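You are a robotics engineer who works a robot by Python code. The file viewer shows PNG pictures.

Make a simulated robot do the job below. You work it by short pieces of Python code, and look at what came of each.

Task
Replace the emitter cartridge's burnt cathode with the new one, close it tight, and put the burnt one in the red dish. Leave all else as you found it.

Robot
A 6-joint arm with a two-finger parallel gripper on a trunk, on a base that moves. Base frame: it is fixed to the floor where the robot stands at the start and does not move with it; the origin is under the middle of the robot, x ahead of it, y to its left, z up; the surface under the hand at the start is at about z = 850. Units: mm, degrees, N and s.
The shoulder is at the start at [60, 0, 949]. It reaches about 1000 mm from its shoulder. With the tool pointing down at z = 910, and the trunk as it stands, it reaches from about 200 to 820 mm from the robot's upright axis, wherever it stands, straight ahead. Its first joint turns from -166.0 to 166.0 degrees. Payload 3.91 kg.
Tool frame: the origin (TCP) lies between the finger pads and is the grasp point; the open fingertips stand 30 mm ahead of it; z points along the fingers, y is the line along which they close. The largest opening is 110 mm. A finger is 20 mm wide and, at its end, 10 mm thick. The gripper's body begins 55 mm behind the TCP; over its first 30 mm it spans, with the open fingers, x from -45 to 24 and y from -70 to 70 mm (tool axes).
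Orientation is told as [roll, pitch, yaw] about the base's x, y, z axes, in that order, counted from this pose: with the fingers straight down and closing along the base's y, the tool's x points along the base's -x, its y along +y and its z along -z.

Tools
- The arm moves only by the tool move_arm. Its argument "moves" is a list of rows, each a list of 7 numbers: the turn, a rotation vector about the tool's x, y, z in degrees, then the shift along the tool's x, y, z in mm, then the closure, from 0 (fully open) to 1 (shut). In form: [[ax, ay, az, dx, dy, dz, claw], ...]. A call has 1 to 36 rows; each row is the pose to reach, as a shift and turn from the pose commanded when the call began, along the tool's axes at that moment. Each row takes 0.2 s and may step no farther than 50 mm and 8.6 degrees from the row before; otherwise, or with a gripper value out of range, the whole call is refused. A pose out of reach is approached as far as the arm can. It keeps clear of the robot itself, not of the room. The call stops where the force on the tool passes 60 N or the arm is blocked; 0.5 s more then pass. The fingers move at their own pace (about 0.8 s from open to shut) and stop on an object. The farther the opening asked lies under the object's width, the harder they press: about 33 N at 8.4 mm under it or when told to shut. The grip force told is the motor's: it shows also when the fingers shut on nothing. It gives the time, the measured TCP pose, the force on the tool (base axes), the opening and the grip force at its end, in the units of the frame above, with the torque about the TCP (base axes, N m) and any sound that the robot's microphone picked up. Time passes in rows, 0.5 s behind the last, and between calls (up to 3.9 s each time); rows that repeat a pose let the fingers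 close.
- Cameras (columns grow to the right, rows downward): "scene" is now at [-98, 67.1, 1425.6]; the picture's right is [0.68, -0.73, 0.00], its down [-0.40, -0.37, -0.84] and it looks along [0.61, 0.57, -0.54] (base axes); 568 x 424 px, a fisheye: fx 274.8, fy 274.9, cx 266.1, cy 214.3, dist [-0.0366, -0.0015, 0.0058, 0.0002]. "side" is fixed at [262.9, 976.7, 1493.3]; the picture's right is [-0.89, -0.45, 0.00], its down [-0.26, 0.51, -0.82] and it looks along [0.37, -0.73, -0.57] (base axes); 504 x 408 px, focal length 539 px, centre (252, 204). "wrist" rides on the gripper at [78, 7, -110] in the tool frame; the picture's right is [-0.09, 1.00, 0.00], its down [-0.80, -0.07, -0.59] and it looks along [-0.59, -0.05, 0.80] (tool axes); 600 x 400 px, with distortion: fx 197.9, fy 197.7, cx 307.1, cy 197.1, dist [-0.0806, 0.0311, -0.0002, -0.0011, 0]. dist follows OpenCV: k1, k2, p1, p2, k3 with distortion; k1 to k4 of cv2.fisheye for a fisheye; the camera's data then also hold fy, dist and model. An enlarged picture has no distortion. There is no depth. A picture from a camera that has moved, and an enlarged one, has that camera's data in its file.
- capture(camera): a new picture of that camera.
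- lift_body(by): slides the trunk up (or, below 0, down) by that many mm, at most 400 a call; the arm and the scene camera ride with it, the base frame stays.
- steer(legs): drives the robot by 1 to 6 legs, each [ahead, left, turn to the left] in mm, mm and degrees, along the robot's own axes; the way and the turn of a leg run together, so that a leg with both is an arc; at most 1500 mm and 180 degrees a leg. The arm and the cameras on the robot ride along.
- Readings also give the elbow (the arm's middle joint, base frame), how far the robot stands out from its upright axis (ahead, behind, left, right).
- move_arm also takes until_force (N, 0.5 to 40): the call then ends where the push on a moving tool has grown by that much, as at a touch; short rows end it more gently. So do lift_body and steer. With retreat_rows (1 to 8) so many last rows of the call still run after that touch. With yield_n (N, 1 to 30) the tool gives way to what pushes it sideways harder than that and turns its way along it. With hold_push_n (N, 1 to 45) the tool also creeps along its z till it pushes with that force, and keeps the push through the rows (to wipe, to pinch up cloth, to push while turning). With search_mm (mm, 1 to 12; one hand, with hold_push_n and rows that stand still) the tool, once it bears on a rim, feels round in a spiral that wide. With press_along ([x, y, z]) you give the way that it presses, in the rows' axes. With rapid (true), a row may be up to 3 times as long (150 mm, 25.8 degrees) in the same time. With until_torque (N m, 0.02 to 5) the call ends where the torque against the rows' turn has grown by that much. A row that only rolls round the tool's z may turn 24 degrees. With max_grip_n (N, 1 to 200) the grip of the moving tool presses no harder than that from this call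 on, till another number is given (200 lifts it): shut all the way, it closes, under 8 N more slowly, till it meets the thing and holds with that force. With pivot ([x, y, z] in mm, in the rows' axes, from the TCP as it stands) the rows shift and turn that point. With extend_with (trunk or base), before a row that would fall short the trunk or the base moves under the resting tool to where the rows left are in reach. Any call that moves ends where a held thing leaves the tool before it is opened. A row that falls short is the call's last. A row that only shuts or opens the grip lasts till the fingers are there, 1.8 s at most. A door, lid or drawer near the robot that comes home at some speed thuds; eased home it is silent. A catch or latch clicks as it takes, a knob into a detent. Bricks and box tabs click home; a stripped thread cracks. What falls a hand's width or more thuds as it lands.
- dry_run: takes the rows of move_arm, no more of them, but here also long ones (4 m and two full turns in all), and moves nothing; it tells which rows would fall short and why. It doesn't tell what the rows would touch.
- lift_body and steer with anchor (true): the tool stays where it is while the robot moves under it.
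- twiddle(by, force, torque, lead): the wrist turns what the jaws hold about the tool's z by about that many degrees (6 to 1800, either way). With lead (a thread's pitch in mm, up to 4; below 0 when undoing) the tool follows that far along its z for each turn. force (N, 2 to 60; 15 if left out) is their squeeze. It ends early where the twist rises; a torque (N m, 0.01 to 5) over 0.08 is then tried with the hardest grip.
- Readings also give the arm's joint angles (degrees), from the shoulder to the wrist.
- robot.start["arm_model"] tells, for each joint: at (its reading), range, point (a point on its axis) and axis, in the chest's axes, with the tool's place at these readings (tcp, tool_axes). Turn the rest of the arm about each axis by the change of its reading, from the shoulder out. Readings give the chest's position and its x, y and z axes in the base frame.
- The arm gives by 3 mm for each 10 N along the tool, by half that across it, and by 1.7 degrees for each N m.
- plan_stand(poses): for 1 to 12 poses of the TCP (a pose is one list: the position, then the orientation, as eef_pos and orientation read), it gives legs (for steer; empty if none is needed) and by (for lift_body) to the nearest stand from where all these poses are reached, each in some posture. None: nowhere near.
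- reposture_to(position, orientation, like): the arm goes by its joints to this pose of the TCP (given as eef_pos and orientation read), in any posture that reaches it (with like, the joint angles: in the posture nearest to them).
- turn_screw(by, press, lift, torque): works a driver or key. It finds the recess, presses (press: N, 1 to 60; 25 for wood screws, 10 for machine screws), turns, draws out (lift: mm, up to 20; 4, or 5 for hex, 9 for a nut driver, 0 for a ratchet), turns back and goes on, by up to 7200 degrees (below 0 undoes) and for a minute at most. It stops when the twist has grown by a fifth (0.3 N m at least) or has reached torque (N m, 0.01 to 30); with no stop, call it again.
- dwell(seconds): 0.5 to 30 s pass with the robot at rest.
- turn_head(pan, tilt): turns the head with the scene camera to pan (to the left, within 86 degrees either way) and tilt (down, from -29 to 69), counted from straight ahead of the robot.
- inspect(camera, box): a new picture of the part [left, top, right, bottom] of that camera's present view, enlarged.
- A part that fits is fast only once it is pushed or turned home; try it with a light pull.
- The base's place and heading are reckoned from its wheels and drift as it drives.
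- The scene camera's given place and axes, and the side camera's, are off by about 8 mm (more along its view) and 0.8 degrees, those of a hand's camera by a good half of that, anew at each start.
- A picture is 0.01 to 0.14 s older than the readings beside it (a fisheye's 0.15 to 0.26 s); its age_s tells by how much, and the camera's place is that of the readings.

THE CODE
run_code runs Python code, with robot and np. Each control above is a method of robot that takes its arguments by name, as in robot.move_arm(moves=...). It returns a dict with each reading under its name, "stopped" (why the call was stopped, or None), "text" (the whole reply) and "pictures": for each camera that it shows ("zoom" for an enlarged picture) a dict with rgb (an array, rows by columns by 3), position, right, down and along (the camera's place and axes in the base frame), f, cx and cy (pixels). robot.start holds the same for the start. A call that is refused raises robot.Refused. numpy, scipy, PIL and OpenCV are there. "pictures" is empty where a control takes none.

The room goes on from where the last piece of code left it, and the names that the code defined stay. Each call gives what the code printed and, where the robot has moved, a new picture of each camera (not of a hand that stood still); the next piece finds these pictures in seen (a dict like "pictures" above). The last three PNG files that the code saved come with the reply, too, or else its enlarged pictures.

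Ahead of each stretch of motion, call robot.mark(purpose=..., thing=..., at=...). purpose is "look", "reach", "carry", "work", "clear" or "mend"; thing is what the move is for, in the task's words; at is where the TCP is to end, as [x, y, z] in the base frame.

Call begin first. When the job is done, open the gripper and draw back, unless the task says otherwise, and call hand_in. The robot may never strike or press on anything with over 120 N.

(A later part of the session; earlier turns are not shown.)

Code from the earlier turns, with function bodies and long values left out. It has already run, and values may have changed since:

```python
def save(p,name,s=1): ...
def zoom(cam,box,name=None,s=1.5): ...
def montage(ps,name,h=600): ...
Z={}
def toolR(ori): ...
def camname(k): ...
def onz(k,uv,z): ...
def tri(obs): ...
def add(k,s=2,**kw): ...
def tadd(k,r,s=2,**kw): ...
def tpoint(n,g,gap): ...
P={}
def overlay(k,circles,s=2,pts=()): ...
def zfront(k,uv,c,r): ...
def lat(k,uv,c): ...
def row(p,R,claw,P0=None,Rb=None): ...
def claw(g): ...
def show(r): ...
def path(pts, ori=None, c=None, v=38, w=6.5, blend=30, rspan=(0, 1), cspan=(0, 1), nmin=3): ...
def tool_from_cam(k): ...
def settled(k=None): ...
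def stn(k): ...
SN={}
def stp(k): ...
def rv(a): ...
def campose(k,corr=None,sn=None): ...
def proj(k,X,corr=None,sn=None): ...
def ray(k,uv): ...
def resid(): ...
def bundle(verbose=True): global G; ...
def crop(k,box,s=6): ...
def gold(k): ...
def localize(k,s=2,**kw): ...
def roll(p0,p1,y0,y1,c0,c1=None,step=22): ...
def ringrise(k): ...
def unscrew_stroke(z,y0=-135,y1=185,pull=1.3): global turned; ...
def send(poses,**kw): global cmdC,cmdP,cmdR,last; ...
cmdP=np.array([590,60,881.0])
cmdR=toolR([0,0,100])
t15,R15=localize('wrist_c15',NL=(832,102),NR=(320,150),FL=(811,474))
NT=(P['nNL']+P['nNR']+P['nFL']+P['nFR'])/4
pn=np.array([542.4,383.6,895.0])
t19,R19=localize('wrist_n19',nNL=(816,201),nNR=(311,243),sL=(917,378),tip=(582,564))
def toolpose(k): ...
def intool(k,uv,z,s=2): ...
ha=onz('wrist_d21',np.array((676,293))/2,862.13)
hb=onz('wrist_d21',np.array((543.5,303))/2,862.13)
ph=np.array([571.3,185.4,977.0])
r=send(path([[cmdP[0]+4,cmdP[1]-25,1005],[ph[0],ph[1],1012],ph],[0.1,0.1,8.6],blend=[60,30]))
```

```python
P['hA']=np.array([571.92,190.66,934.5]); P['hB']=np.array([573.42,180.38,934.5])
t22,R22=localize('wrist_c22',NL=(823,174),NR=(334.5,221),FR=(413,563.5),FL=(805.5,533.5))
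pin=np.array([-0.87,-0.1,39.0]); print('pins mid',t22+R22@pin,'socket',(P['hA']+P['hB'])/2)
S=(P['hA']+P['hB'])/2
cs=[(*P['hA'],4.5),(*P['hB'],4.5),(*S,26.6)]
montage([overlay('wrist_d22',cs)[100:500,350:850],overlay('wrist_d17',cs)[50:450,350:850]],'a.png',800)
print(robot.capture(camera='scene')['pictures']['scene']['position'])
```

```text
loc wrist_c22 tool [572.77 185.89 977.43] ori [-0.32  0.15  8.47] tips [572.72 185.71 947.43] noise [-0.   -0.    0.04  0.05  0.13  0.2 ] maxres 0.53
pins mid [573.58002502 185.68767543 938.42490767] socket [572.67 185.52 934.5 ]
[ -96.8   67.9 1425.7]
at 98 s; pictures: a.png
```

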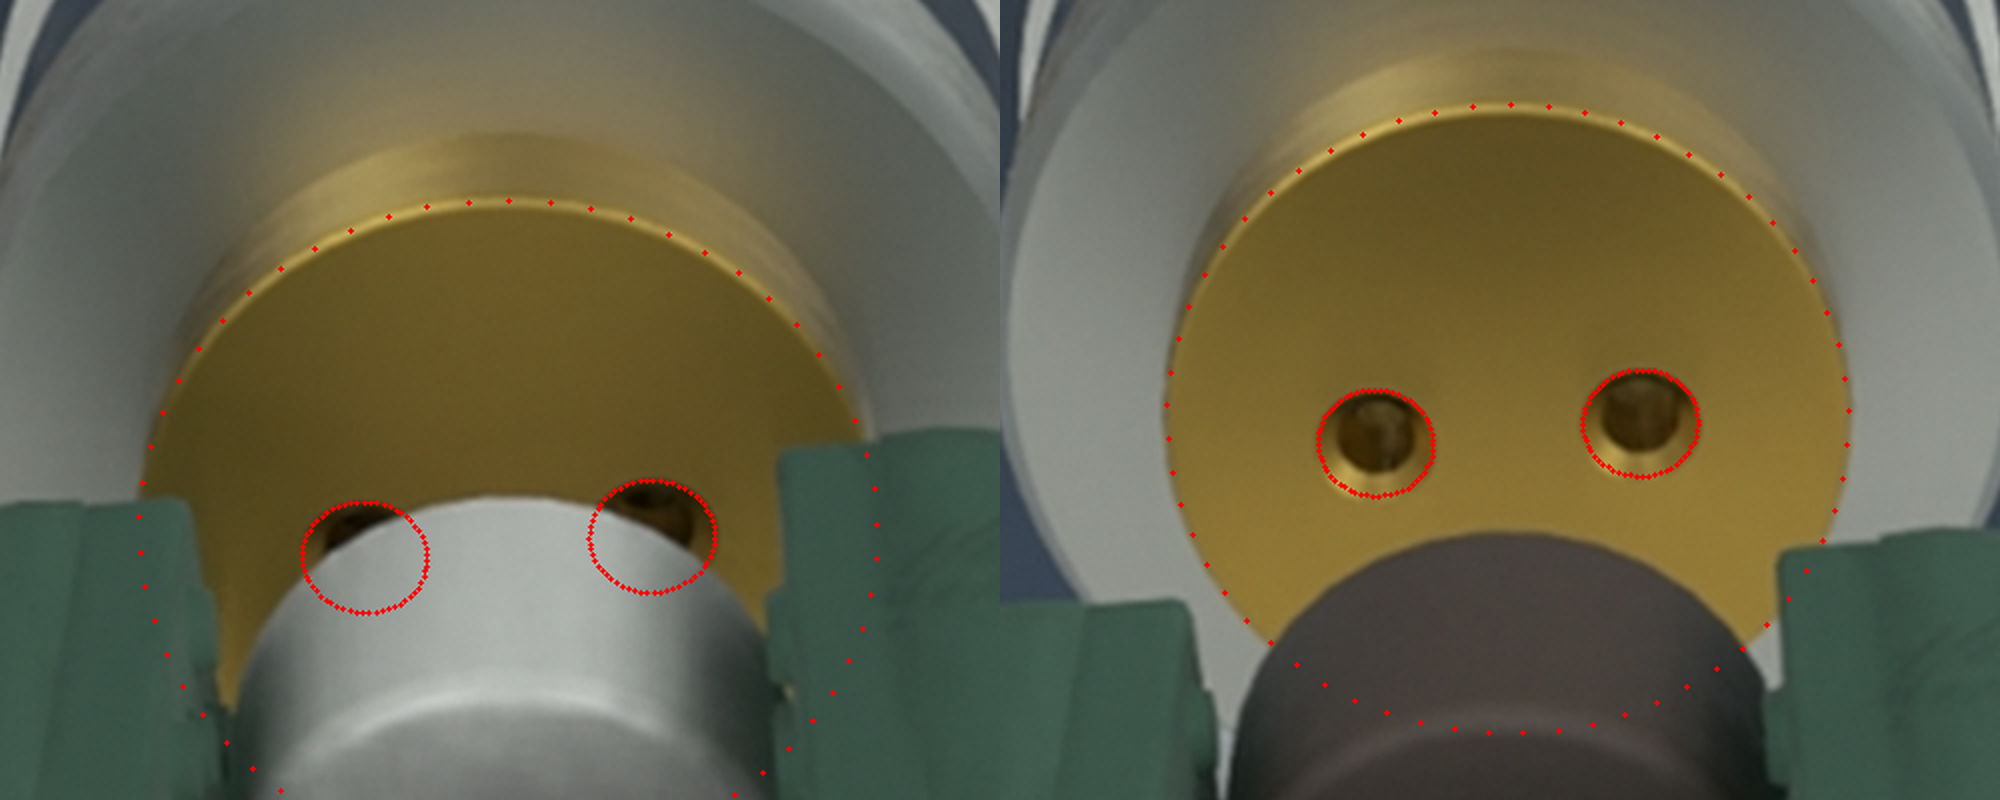

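```python
def bolts(k,names=('NL','NR','FR','FL')):
    out={}; a=Z[k]['rgb'].astype(float)[...,0]; stp(k)
    for n in names:
        u=proj(k,P[n]); rad=5.6*Z[k]['f']/np.linalg.norm(P[n]-Z[k]['position'])*1.25
        yy,xx=np.mgrid[0:a.shape[0],0:a.shape[1]]+0.5
        for it in range(4):
            m=(xx-u[0])**2+(yy-u[1])**2<rad**2
            hi=np.percentile(a[m],85); lo=np.percentile(a[m],15)
            w=np.clip(((a-lo)/(hi-lo)-0.55)/0.3,0,1)*m
            u=np.array([(w*xx).sum(),(w*yy).sum()])/w.sum()
        out[n]=u*2
    return out
print(bolts('wrist_c22'))
p0=cmdP.copy()
r=send([(p0+np.array([-0.9,-0.15,-2.2])*u,cmdR,1.0) for u in (0.4,0.8,1,1)]); show(r)
Z['wrist_c23']=zoom('wrist',[215,60,400,220]); Z['wrist_d23']=zoom('wrist',[260,135,350,205])
t23,R23=localize('wrist_c23',**bolts('wrist_c23')); print('pins mid',t23+R23@pin,'socket',S)
Z['scene_c23']=zoom('scene',[375,222,420,267])
montage([overlay('wrist_d23',cs)[100:500,350:850],crop('scene_c23',(180,200,360,380),4)],'a.png',800)
```

```text
{'NL': array([822.66972889, 174.76748051]), 'NR': array([333.62341161, 221.95916113]), 'FR': array([412.76285161, 563.87998121]), 'FL': array([805.49818958, 533.60460622])}
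{'stopped': None, 'time_s': 99.2, 'eef_pos': [571.3, 185.0, 976.8], 'orientation': [-0.4, 0.3, 8.5], 'wrist_force': [0.6, 0.2, -1.2], 'moment': [0.02, 0.01, 0.01], 'finger_gap': 17.5, 'gripper_force': 19.1, 'joint angles': [-26.8, 35.2, 0.0, 70.8, -0.2, 74.2, 18.3], 'chest position': [2.1, -0.3, 948.7]}
loc wrist_c23 tool [570.58 185.76 975.04] ori [-0.24  0.17  8.48] tips [570.51 185.62 945.04] noise [-0.   -0.03  0.01  0.97 -0.21 -0.41] maxres 0.97
pins mid [571.3658999  185.61089685 936.03543133] socket [572.67 185.52 934.5 ]
at 99 s; pictures: scene, wrist, side, a.png
```

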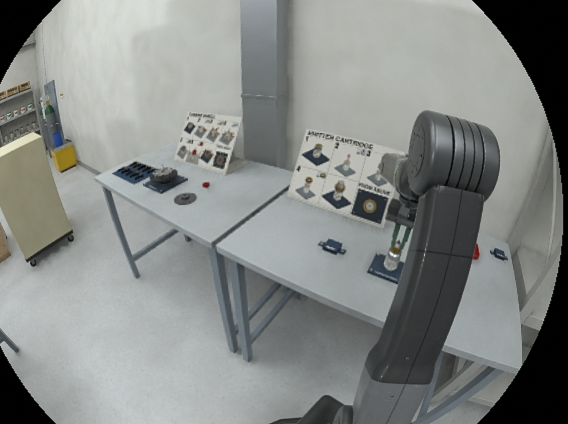

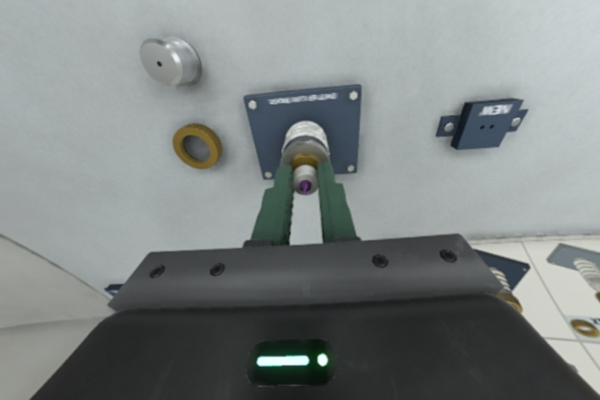

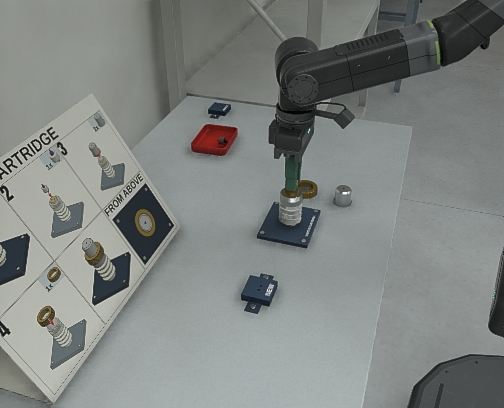

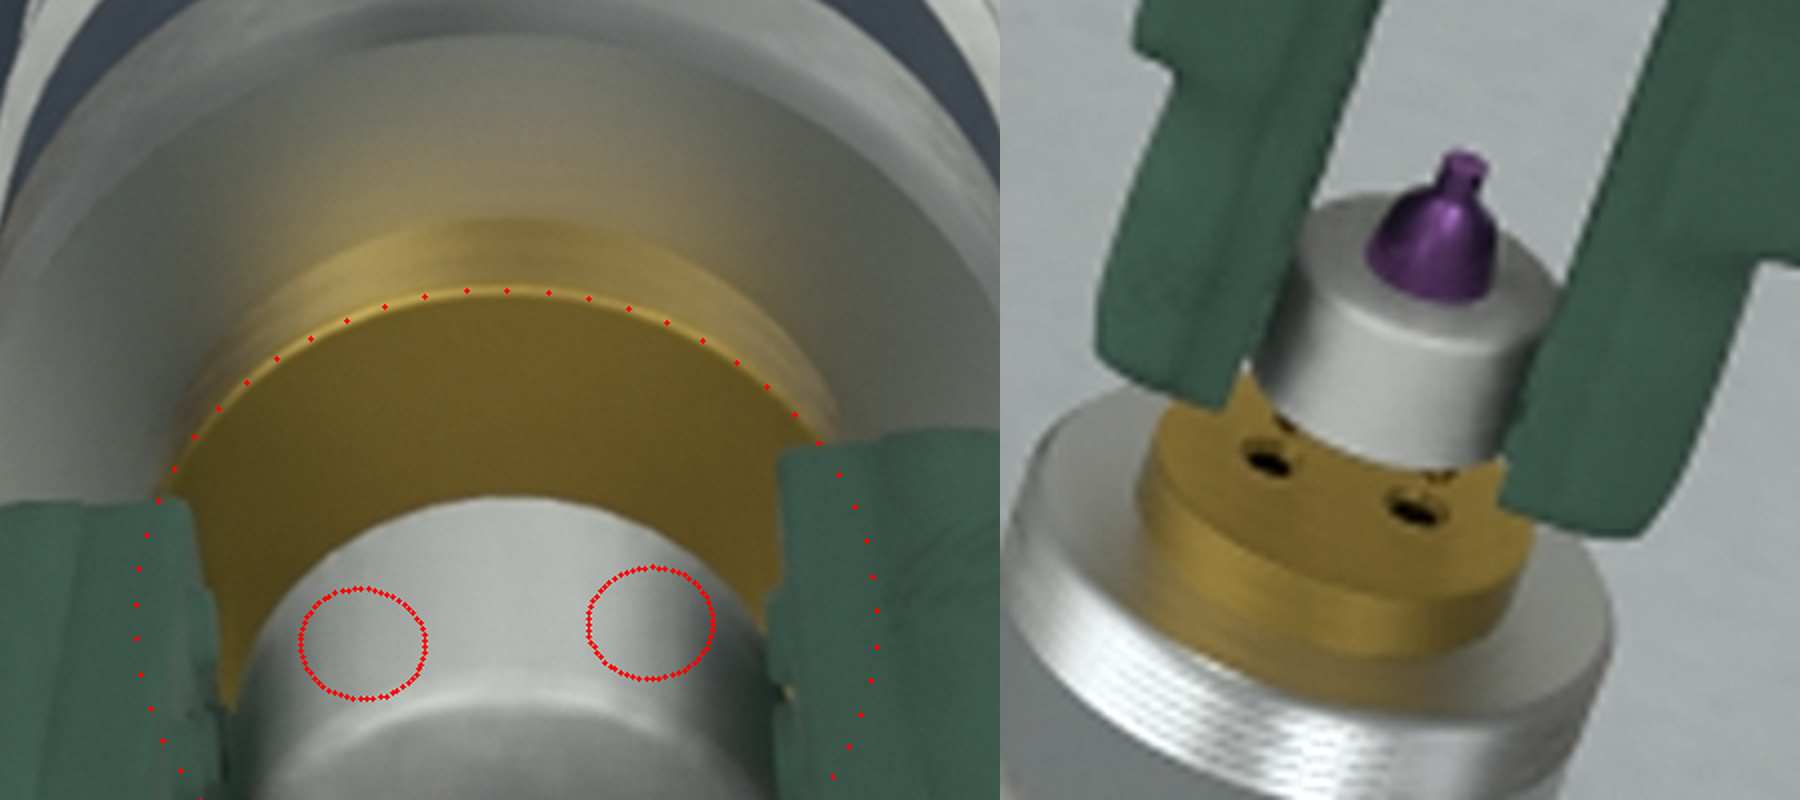

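```python
p0=cmdP.copy()
r=send([(p0+np.array([0.9,0.05,-1.0])*u,cmdR,1.0) for u in (0.4,0.8,1)]); show(r)
Z['wrist_c24']=zoom('wrist',[215,60,400,220])
t,R=localize('wrist_c24',**bolts('wrist_c24')); e=t+R@pin-S; print('err',e)
if np.linalg.norm(e[:2])<0.8:
    robot.mark(purpose='work',thing="new cathode",at=[571.9,185.6,966])
    p0=cmdP.copy()
    r=send([(p0-[0,0,dz],cmdR,1.0) for dz in np.arange(1,13.1,1.0)],until_force=8); print(r['text']); print(cmdP)
    Z['wrist_c25']=zoom('wrist',[215,60,400,220]); Z['wrist_d25']=zoom('wrist',[260,135,350,205])
    t,R=localize('wrist_c25',**bolts('wrist_c25')); print('err',t+R@pin-S)
    Z['scene_c25']=zoom('scene',[375,222,420,267])
    montage([Z['wrist_d25'],crop('scene_c25',(180,200,360,380),4)],'a.png',792)
```

```text
{'stopped': None, 'time_s': 100.3, 'eef_pos': [571.9, 184.5, 974.9], 'orientation': [-0.4, 0.3, 8.5], 'wrist_force': [0.1, -0.1, -0.4], 'moment': [-0.02, 0.04, -0.02], 'finger_gap': 17.5, 'gripper_force': 19.3, 'joint angles': [-26.7, 35.4, 0.0, 70.8, -0.2, 74.0, 18.2], 'chest position': [2.1, -0.3, 948.7]}
loc wrist_c24 tool [571.32 185.03 973.46] ori [-0.29  0.1   8.48] tips [571.29 184.88 943.46] noise [ 0.02 -0.01 -0.01 -0.47  0.64  0.07] maxres 0.66
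err [-0.51191265 -0.66163193 -0.0389588 ]
at 100 s; pictures: scene, wrist, side, 144_zoom.png
```

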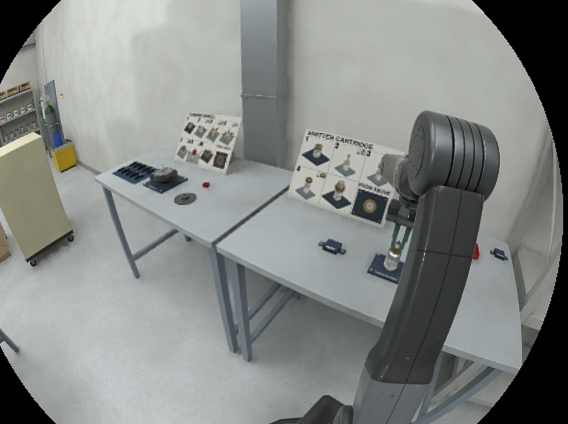

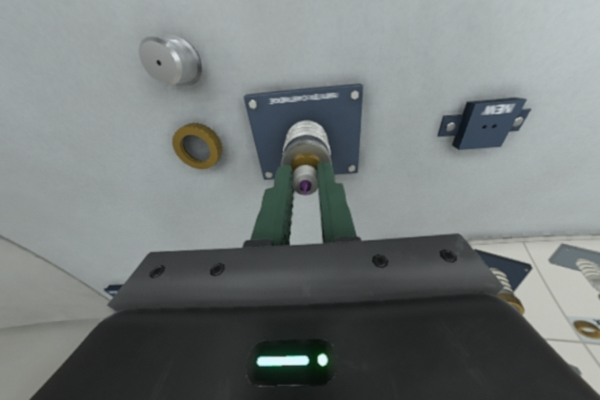

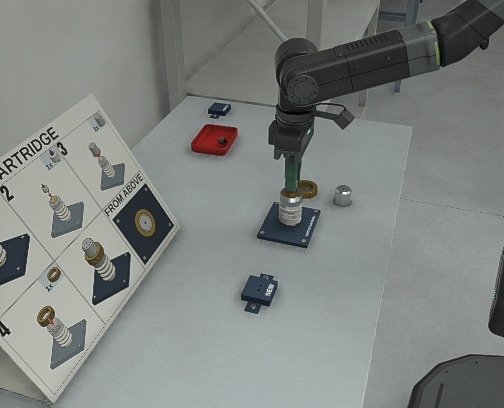

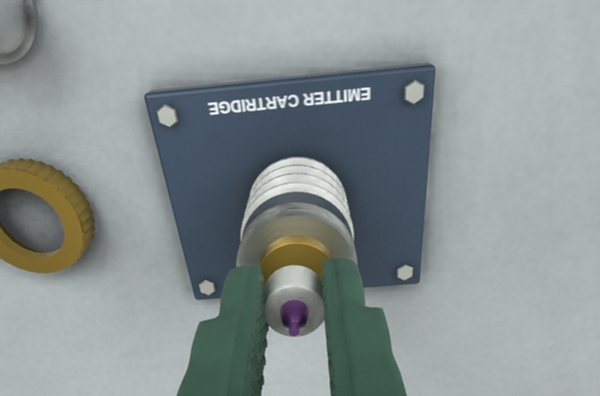

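```python
robot.mark(purpose='work',thing="new cathode",at=[571.9,185.6,966])
p0=cmdP+[0.3,0.4,0]
r=send([(p0-[0,0,dz],cmdR,1.0) for dz in np.r_[0.5,np.arange(1,12.1,1.0)]],until_force=9); print(r['text']); cmdP[:2]=p0[:2]; print(cmdP)
Z['wrist_c25']=zoom('wrist',[215,60,400,220]); Z['wrist_d25']=zoom('wrist',[260,135,350,205])
t,R=localize('wrist_c25',**bolts('wrist_c25')); print('err',t+R@pin-S)
Z['scene_c25']=zoom('scene',[375,222,420,267])
montage([Z['wrist_d25'],crop('scene_c25',(180,200,360,380),4)],'a.png',792)
```

```text
time_s: 103.0
eef_pos: [573.0, 183.8, 967.0]
orientation: [-0.3, 0.2, 8.6]
wrist_force: [-1.4, 0.1, 7.8]
moment: [-0.01, 0.01, 0.02]
finger_gap: 17.5
gripper_force: 18.9
joint angles: [-26.7, 35.9, 0.0, 71.3, -0.2, 72.8, 18.2]
elbow: [247.0, 97.9, 1330.3]
joints allow a turn about the tool's z of: [150.0, -190.0]
trunk travel left (down, up): [-364.0, 176.0]
robot x, y, heading: [2.1, -2.0, -0.1]
stands out: [621.0, 280.0, 294.0, 280.0]
chest position: [-0.1, 0.6, 950.1]
chest axes: [[1.0, 0.0, -0.0005], [0.0, 1.0, -0.0006], [0.0005, 0.0006, 1.0]]
head pan, tilt: [43.0, 33.0]
[571.6 185.7 961.8]
loc wrist_c25 tool [572.01 185.48 965.64] ori [-0.2   0.03  8.47] tips [572.01 185.38 935.64] noise [ 0.   -0.01 -0.01  0.39 -0.79 -0.53] maxres 0.81
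err [ 0.21396502 -0.1459     -7.86139125]
at 103 s; pictures: scene, wrist, side, a.png
```

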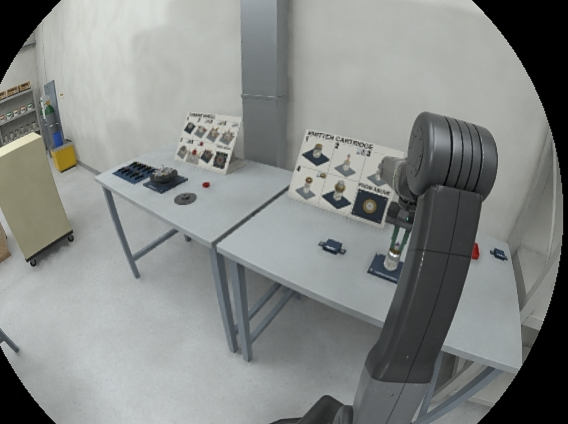

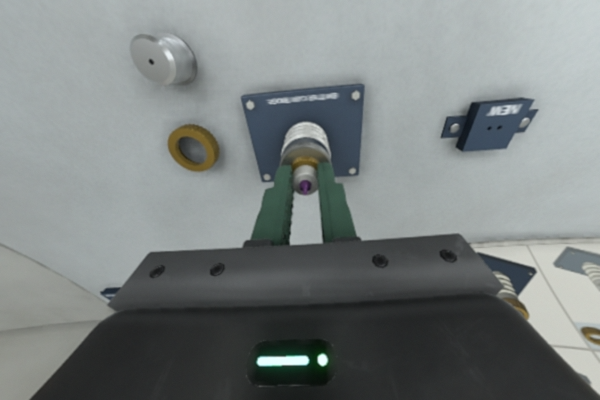

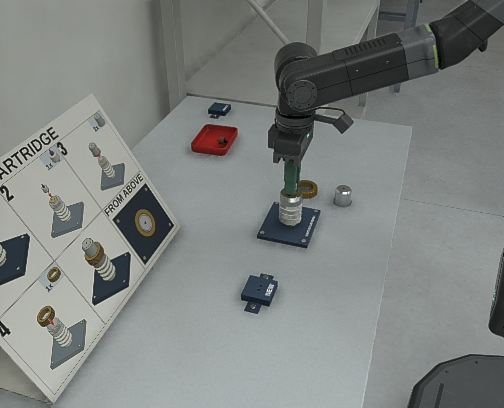

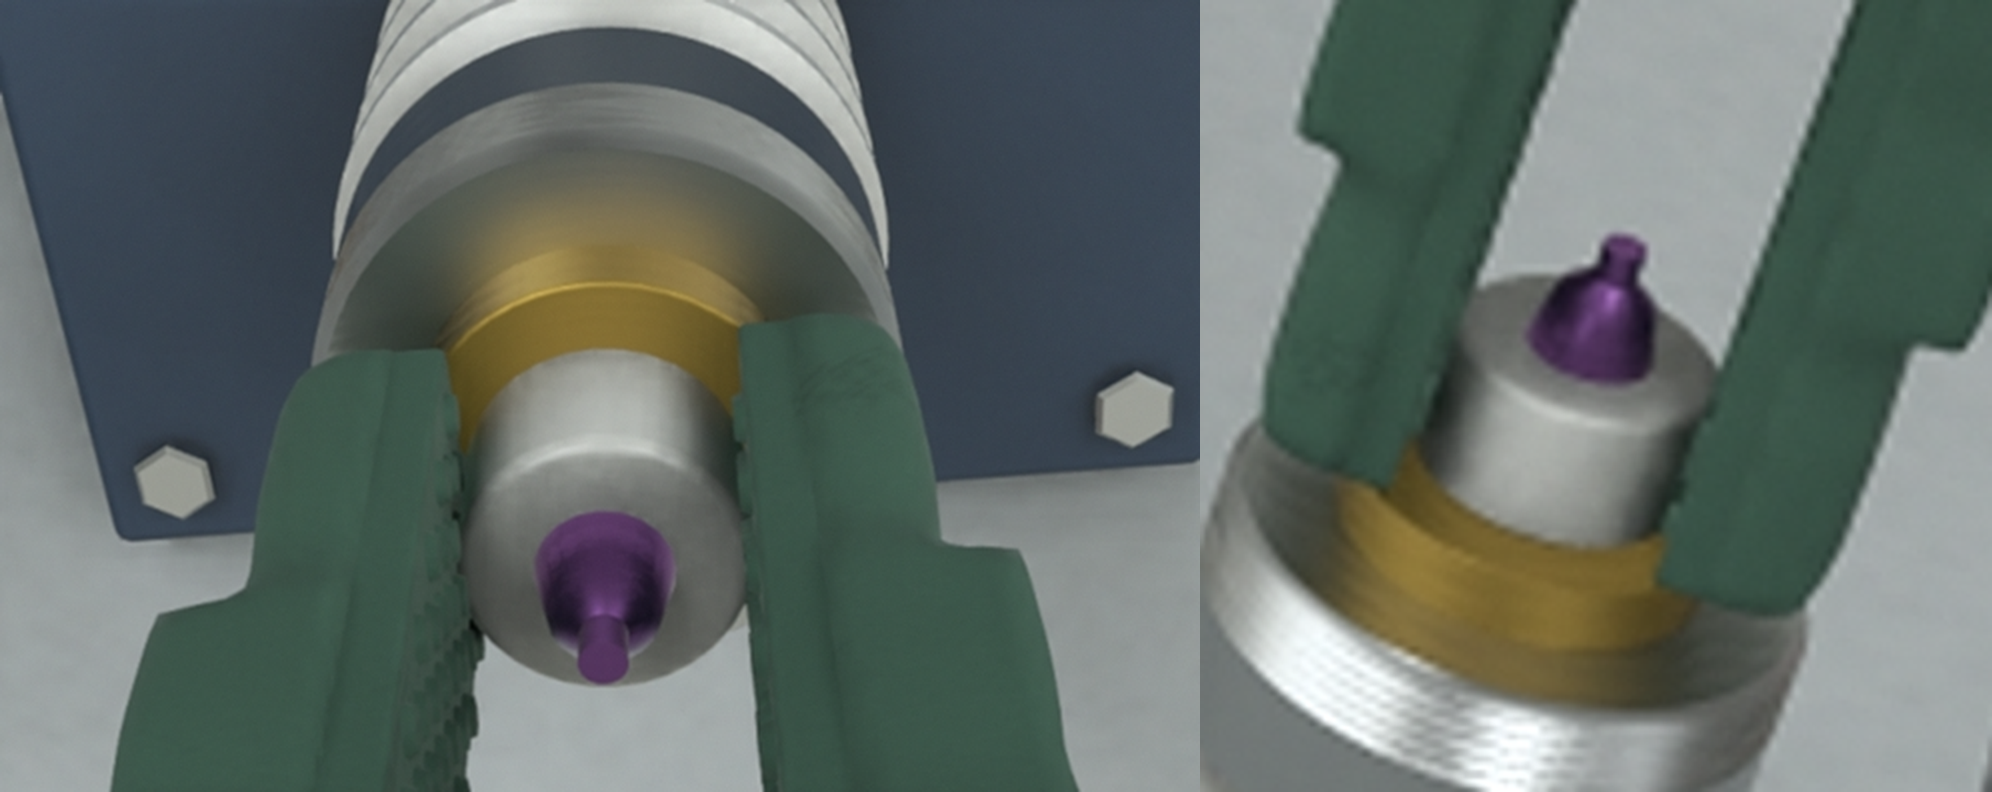

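```python
def zloc(tag):
    k='wrist_c%d'%tag; Z[k]=zoom('wrist',[215,60,400,220]); return localize(k,**bolts(k))
p0=cmdP.copy()
r=send([(p0-[0,0,dz],cmdR,1.0) for dz in (1,2)]); print(r['text'].split('\n')[3],[l for l in r['text'].split('\n') if 'sound' in l or 'hear' in l or 'click' in l]); zloc(26)
r=send([(np.array([*p0[:2],z]),cmdR,1.0) for z in (962,964,965.3,966.1)]); print(r['text']); zloc(27)
Z['wrist_d27']=zoom('wrist',[260,135,350,205]); montage([crop(k,(200,100,400,350),3) for k in ('wrist_d16','wrist_d25','wrist_d27')],'a.png',750)
```

```text
wrist_force: [-1.0, 0.8, 13.3] []
loc wrist_c26 tool [572.   185.49 965.65] ori [-0.18 -0.03  8.47] tips [572.03 185.4  935.65] noise [ 0.01 -0.01 -0.02  0.38 -0.75 -0.51] maxres 1.02
time_s: 104.6
eef_pos: [573.0, 183.9, 967.0]
orientation: [-0.4, 0.3, 8.6]
wrist_force: [-0.7, 0.1, 0.4]
moment: [-0.02, 0.01, -0.04]
finger_gap: 17.5
gripper_force: 19.5
joint angles: [-26.7, 35.9, 0.0, 71.3, -0.2, 73.1, 18.2]
elbow: [247.0, 97.9, 1330.3]
joints allow a turn about the tool's z of: [150.0, -190.0]
trunk travel left (down, up): [-364.0, 176.0]
robot x, y, heading: [2.1, -2.0, -0.1]
stands out: [622.0, 280.0, 295.0, 280.0]
chest position: [0.4, 0.7, 949.9]
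chest axes: [[1.0, 0.0, -0.001], [0.0, 1.0, -0.0008], [0.001, 0.0008, 1.0]]
head pan, tilt: [43.0, 33.0]
loc wrist_c27 tool [572.16 185.54 965.69] ori [-0.27  0.23  8.51] tips [572.06 185.38 935.69] noise [ 0.02 -0.   -0.05 -0.71 -0.11 -0.03] maxres 1.16
at 105 s; pictures: scene, wrist, side, a.png
```

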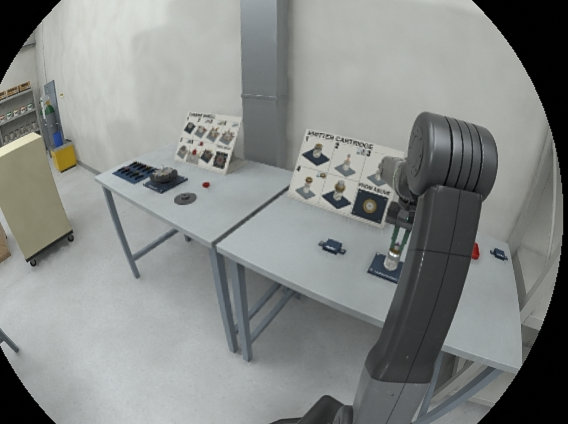

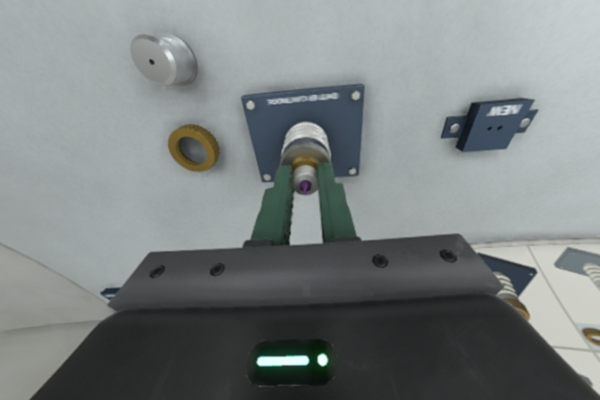

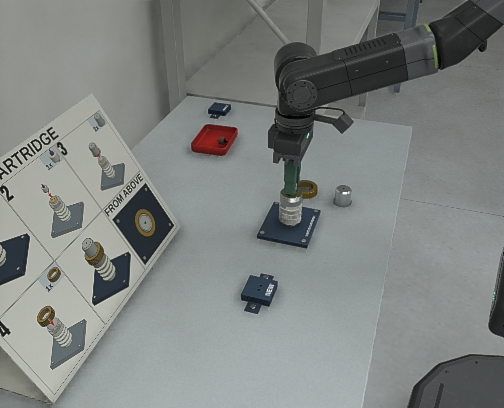

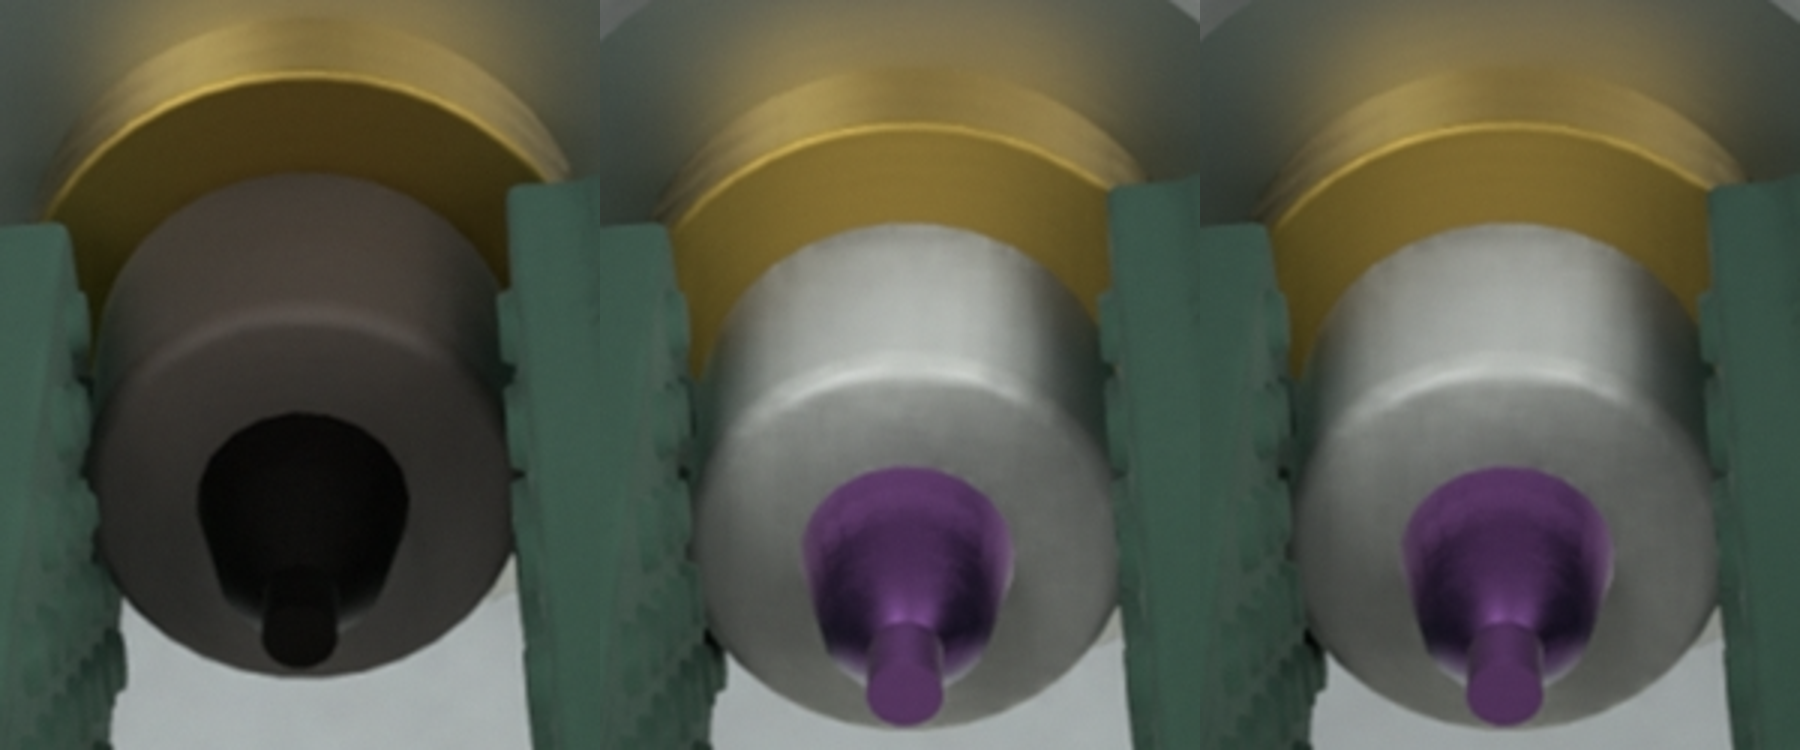

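```python
Z['wrist_p27']=zoom('wrist',[115,20,235,180]); save(Z['wrist_p27'],'a.png',2)
Z['side_p27']=zoom('side',[290,165,365,220]); save(Z['side_p27'],'b.png',2)
```

```text
at 105 s; pictures: a.png, b.png
```

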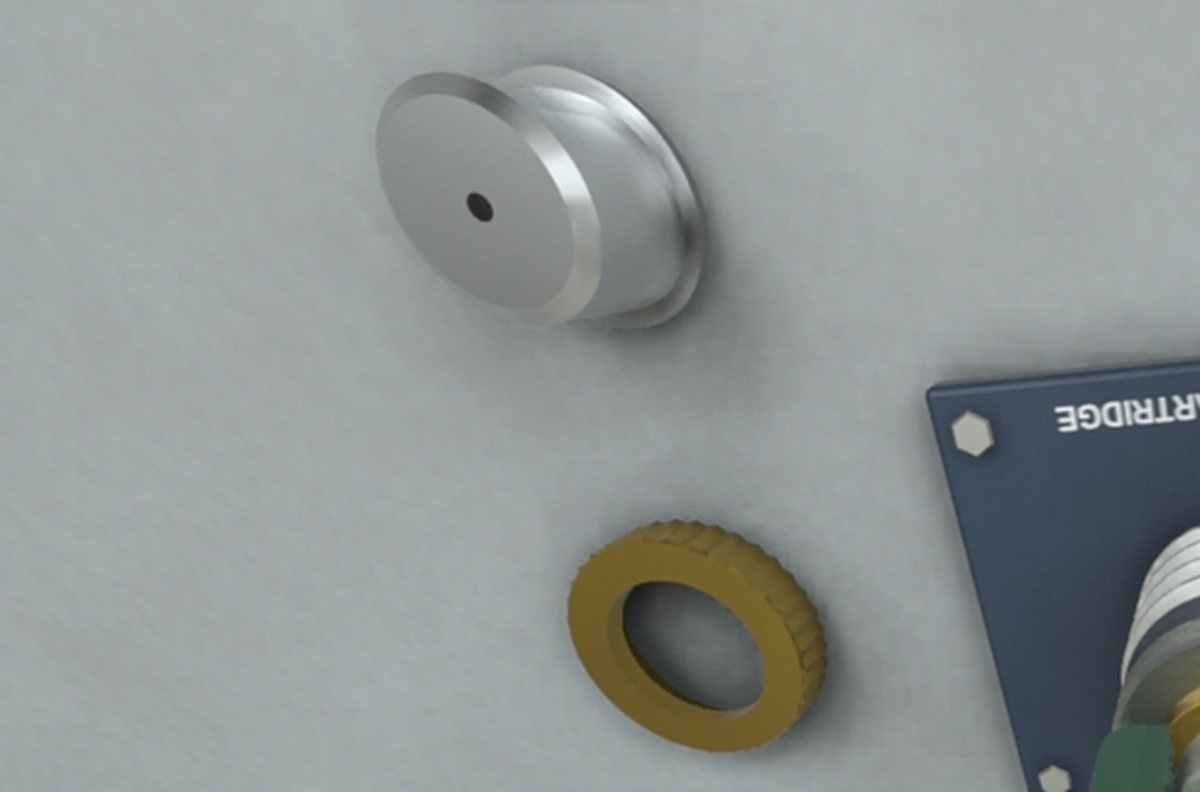

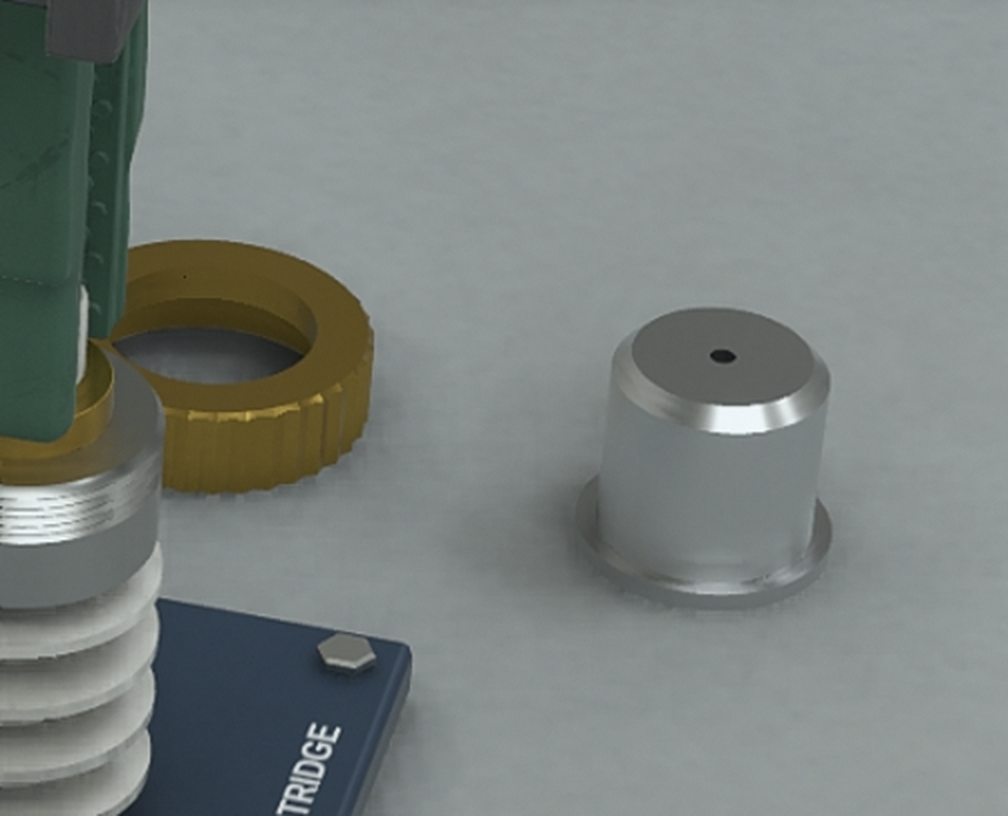

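```python
capH=tri([('wrist_p27',np.array((480,207))/2),('side_p27',np.array((723,356))/2)]); print(capH)
def circfit(pts):
    pts=np.array(pts)[:,:2]; A=np.c_[2*pts,np.ones(len(pts))]; x=np.linalg.lstsq(A,(pts**2).sum(1),rcond=None)[0]; return x[:2],2*np.sqrt(x[2]+x[0]**2+x[1]**2)
print(circfit([onz('wrist_p27',np.array(uv)/2,862.3) for uv in [(660,581),(609,630),(763,668),(710,720),(720,600),(645,695)]]))
robot.mark(purpose='clear',thing="new cathode",at=[571.6,185.7,1005])
r=send([(cmdP-[0,0,0.3],cmdR,claw(36))]); show(r)
robot.mark(purpose='reach',thing="emitter cartridge's cap",at=[float(capH[0]),float(capH[1]),888.5])
pc=np.array([capH[0]-0.5,capH[1],888.0])
r=send(path([[cmdP[0],cmdP[1],1022],[pc[0],pc[1],1005],pc],[0.2,0,8.6],claw(50),blend=[24,60],cspan=(0.15,0.6))); show(r)
Z['wrist_c28']=zoom('wrist',[215,75,400,235]); save(Z['wrist_c28'],'a.png',2); print(cmdP,settled('wrist_c28'))
Z['side_c28']=zoom('side',[255,150,325,215]); montage([crop('side_c13',(170,160,350,330),5),crop('side_c28',(170,160,350,330),5)],'b.png',850)
```

```text
[505.86512939  58.741794   882.04292632]
(array([590.73205163,  58.15279789]), np.float64(34.23751028130898))
{'stopped': None, 'time_s': 105.4, 'eef_pos': [574.0, 185.2, 965.5], 'orientation': [-0.3, 0.3, 8.5], 'wrist_force': [0.1, -0.9, 0.0], 'moment': [-0.01, 0.03, -0.01], 'finger_gap': 35.5, 'gripper_force': 0.0, 'joint angles': [-26.7, 36.1, 0.0, 71.2, -0.2, 73.1, 18.2], 'chest position': [0.8, 0.2, 949.4]}
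{'stopped': None, 'time_s': 108.1, 'eef_pos': [507.1, 55.9, 890.6], 'orientation': [0.0, 0.0, 8.6], 'wrist_force': [-0.2, 0.1, -0.9], 'moment': [0.01, -0.01, 0.04], 'finger_gap': 49.7, 'gripper_force': 0.1, 'joint angles': [-15.5, 31.1, 0.0, 93.9, 0.0, 54.9, 7.0], 'chest position': [0.7, -0.1, 949.4]}
[505.36512939  58.741794   888.        ] {'eef_pos': array([506.0062098 ,  58.06977064, 889.27255792]), 'orientation': array([-0.06271874,  0.0245454 ,  8.4950205 ]), 'finger_gap': 49.7}
at 108 s; pictures: scene, wrist, side, a.png, b.png
```

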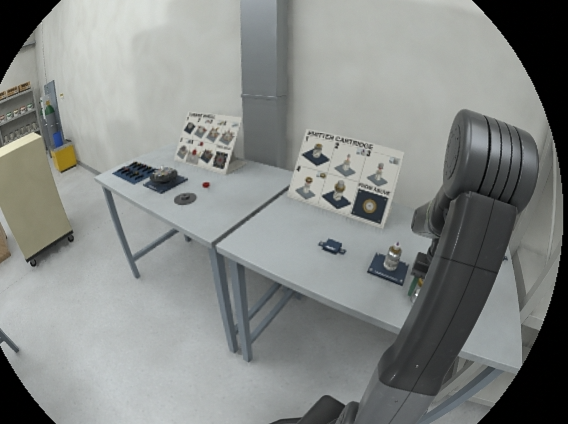

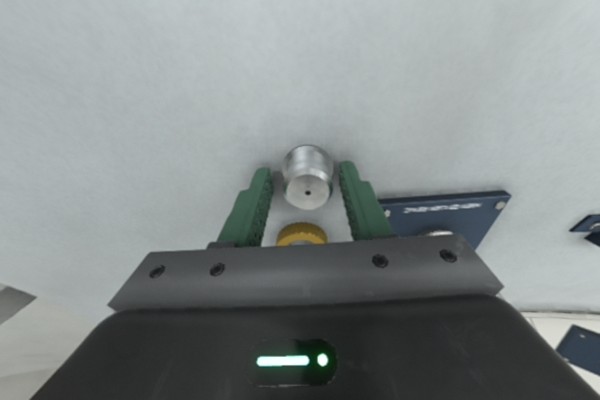

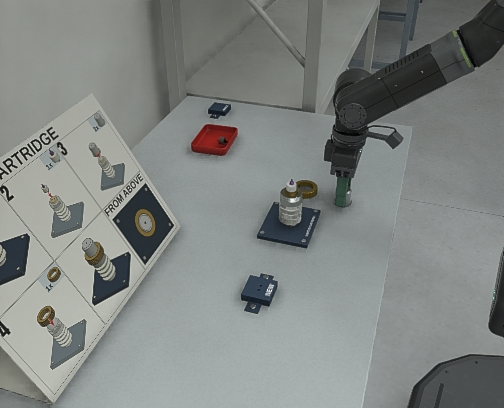

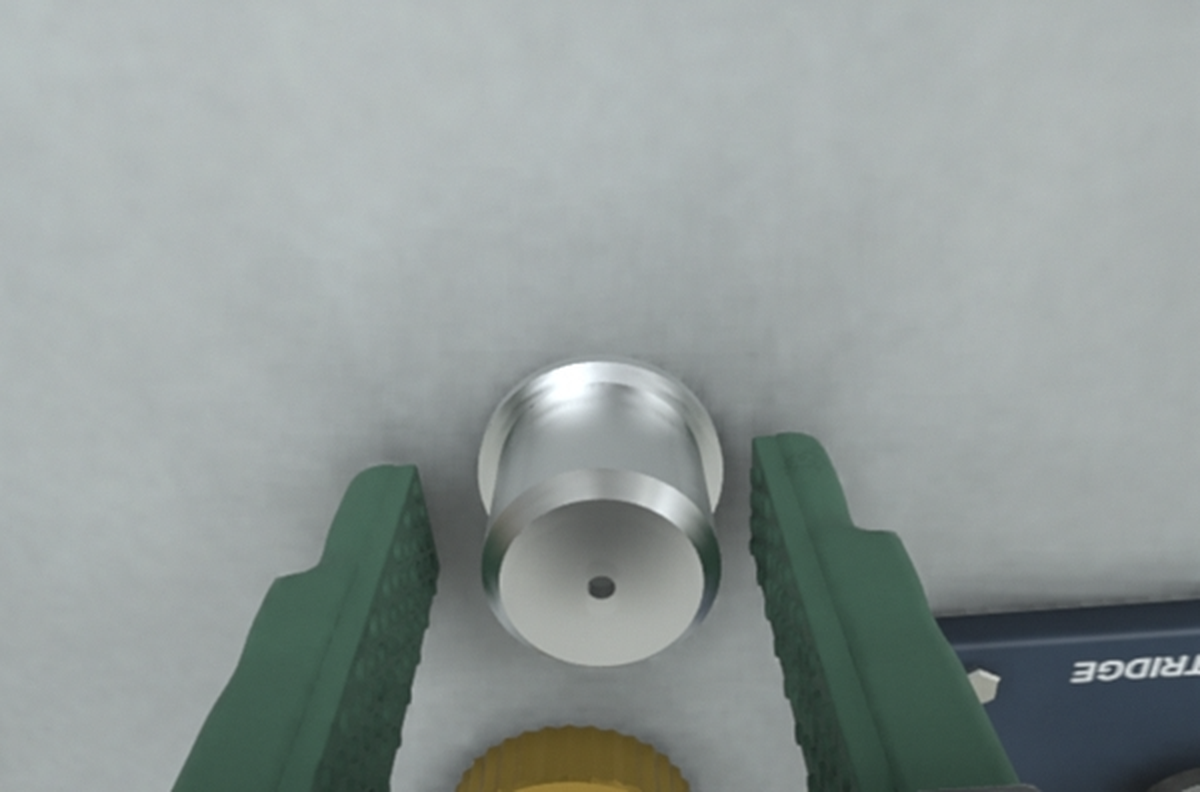

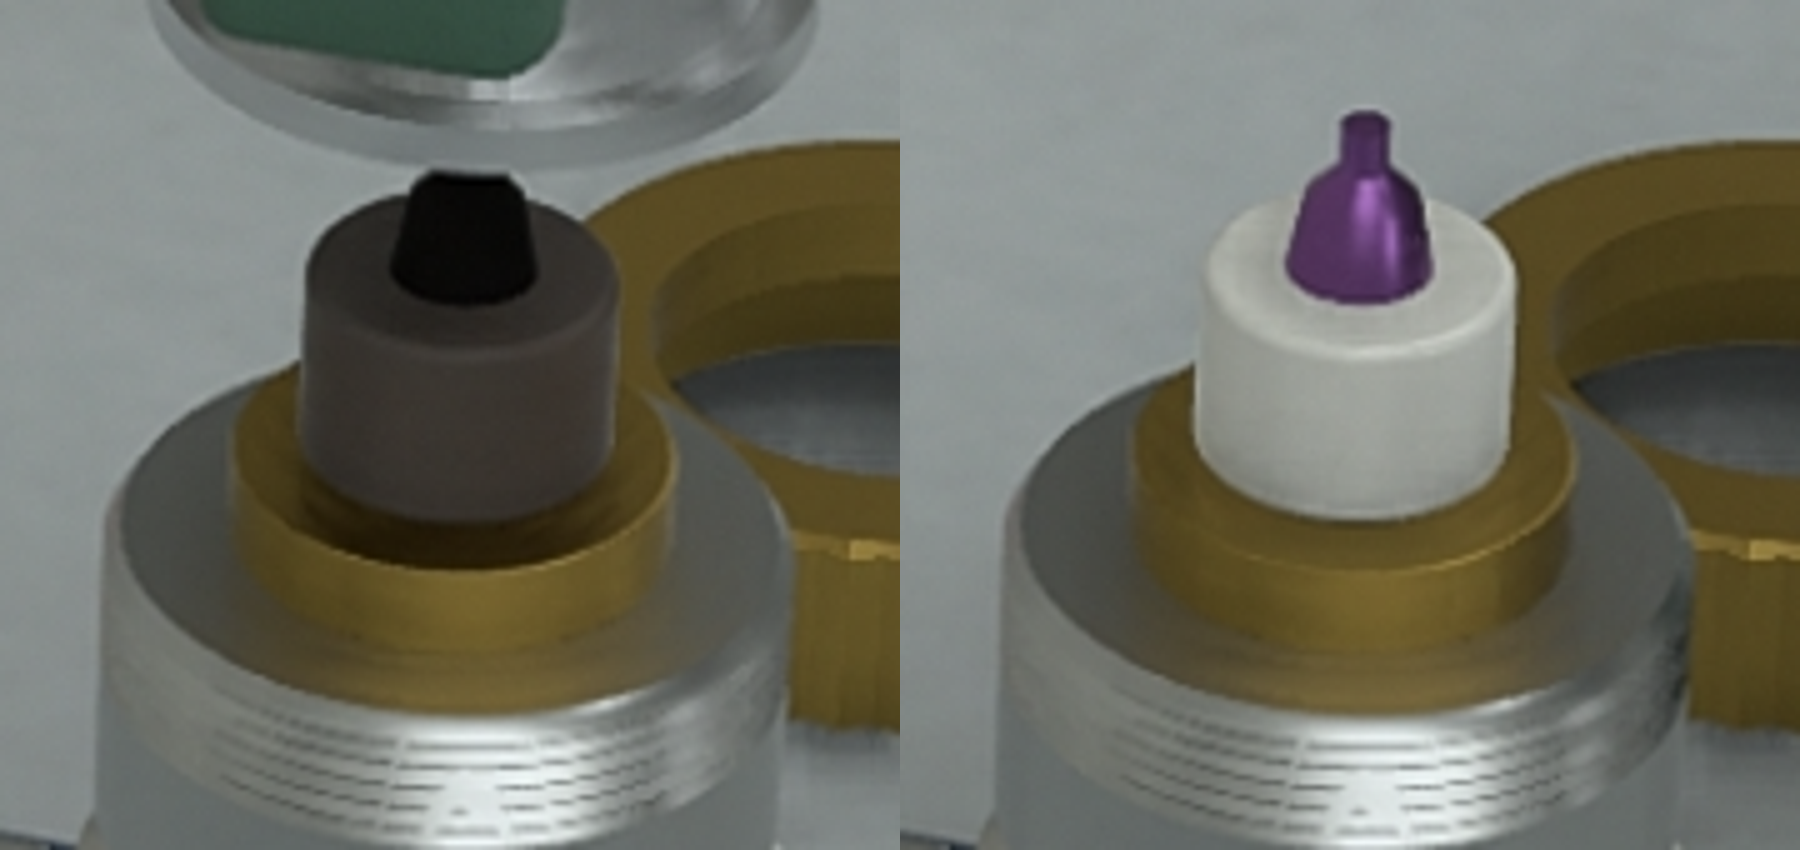

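```python
pc=cmdP+[-0.2,1.2,0]
r=send([(pc,cmdR,claw(44)),(pc,cmdR,1.0)],max_grip_n=15); show(r)
if 31<r['finger_gap']<35:
    robot.mark(purpose='carry',thing="emitter cartridge's cap",at=[572.7,185.7,969.6])
    ph=np.array([572.3,185.8,1006.])
    r=send(path([[pc[0],pc[1],1020],[ph[0],ph[1],1030],ph],[0.2,-0.1,8.6],blend=[60,22])); show(r)
    t,R=zloc(29); save(Z['wrist_c29'],'a.png',2)
    Z['side_c29']=zoom('side',[255,150,325,215]); save(Z['side_c29'],'b.png',2)
```

```text
{'stopped': None, 'time_s': 109.7, 'eef_pos': [507.5, 58.7, 891.6], 'orientation': [0.0, 0.2, 9.0], 'wrist_force': [-0.7, 1.0, 1.3], 'moment': [0.1, 0.0, 0.0], 'finger_gap': 33.1, 'gripper_force': 13.3, 'joint angles': [-15.6, 31.1, 0.0, 93.8, 0.0, 55.2, 6.7], 'chest position': [0.5, -0.2, 949.4]}
{'stopped': None, 'time_s': 112.4, 'eef_pos': [573.2, 186.7, 1004.9], 'orientation': [-0.1, 0.2, 9.0], 'wrist_force': [0.0, 0.5, -1.6], 'moment': [-0.01, 0.0, 0.01], 'finger_gap': 33.0, 'gripper_force': 12.9, 'joint angles': [-26.7, 34.0, 0.0, 67.7, 0.0, 78.5, 17.8], 'chest position': [0.8, 0.2, 949.4]}
loc wrist_c29 tool [ 572.37  186.28 1005.22] ori [-0.08  0.12  8.9 ] tips [572.32 186.23 975.22] noise [ 0.   -0.03  0.    0.92  0.02  0.7 ] maxres 0.92
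at 112 s; pictures: scene, wrist, side, a.png, b.png
```

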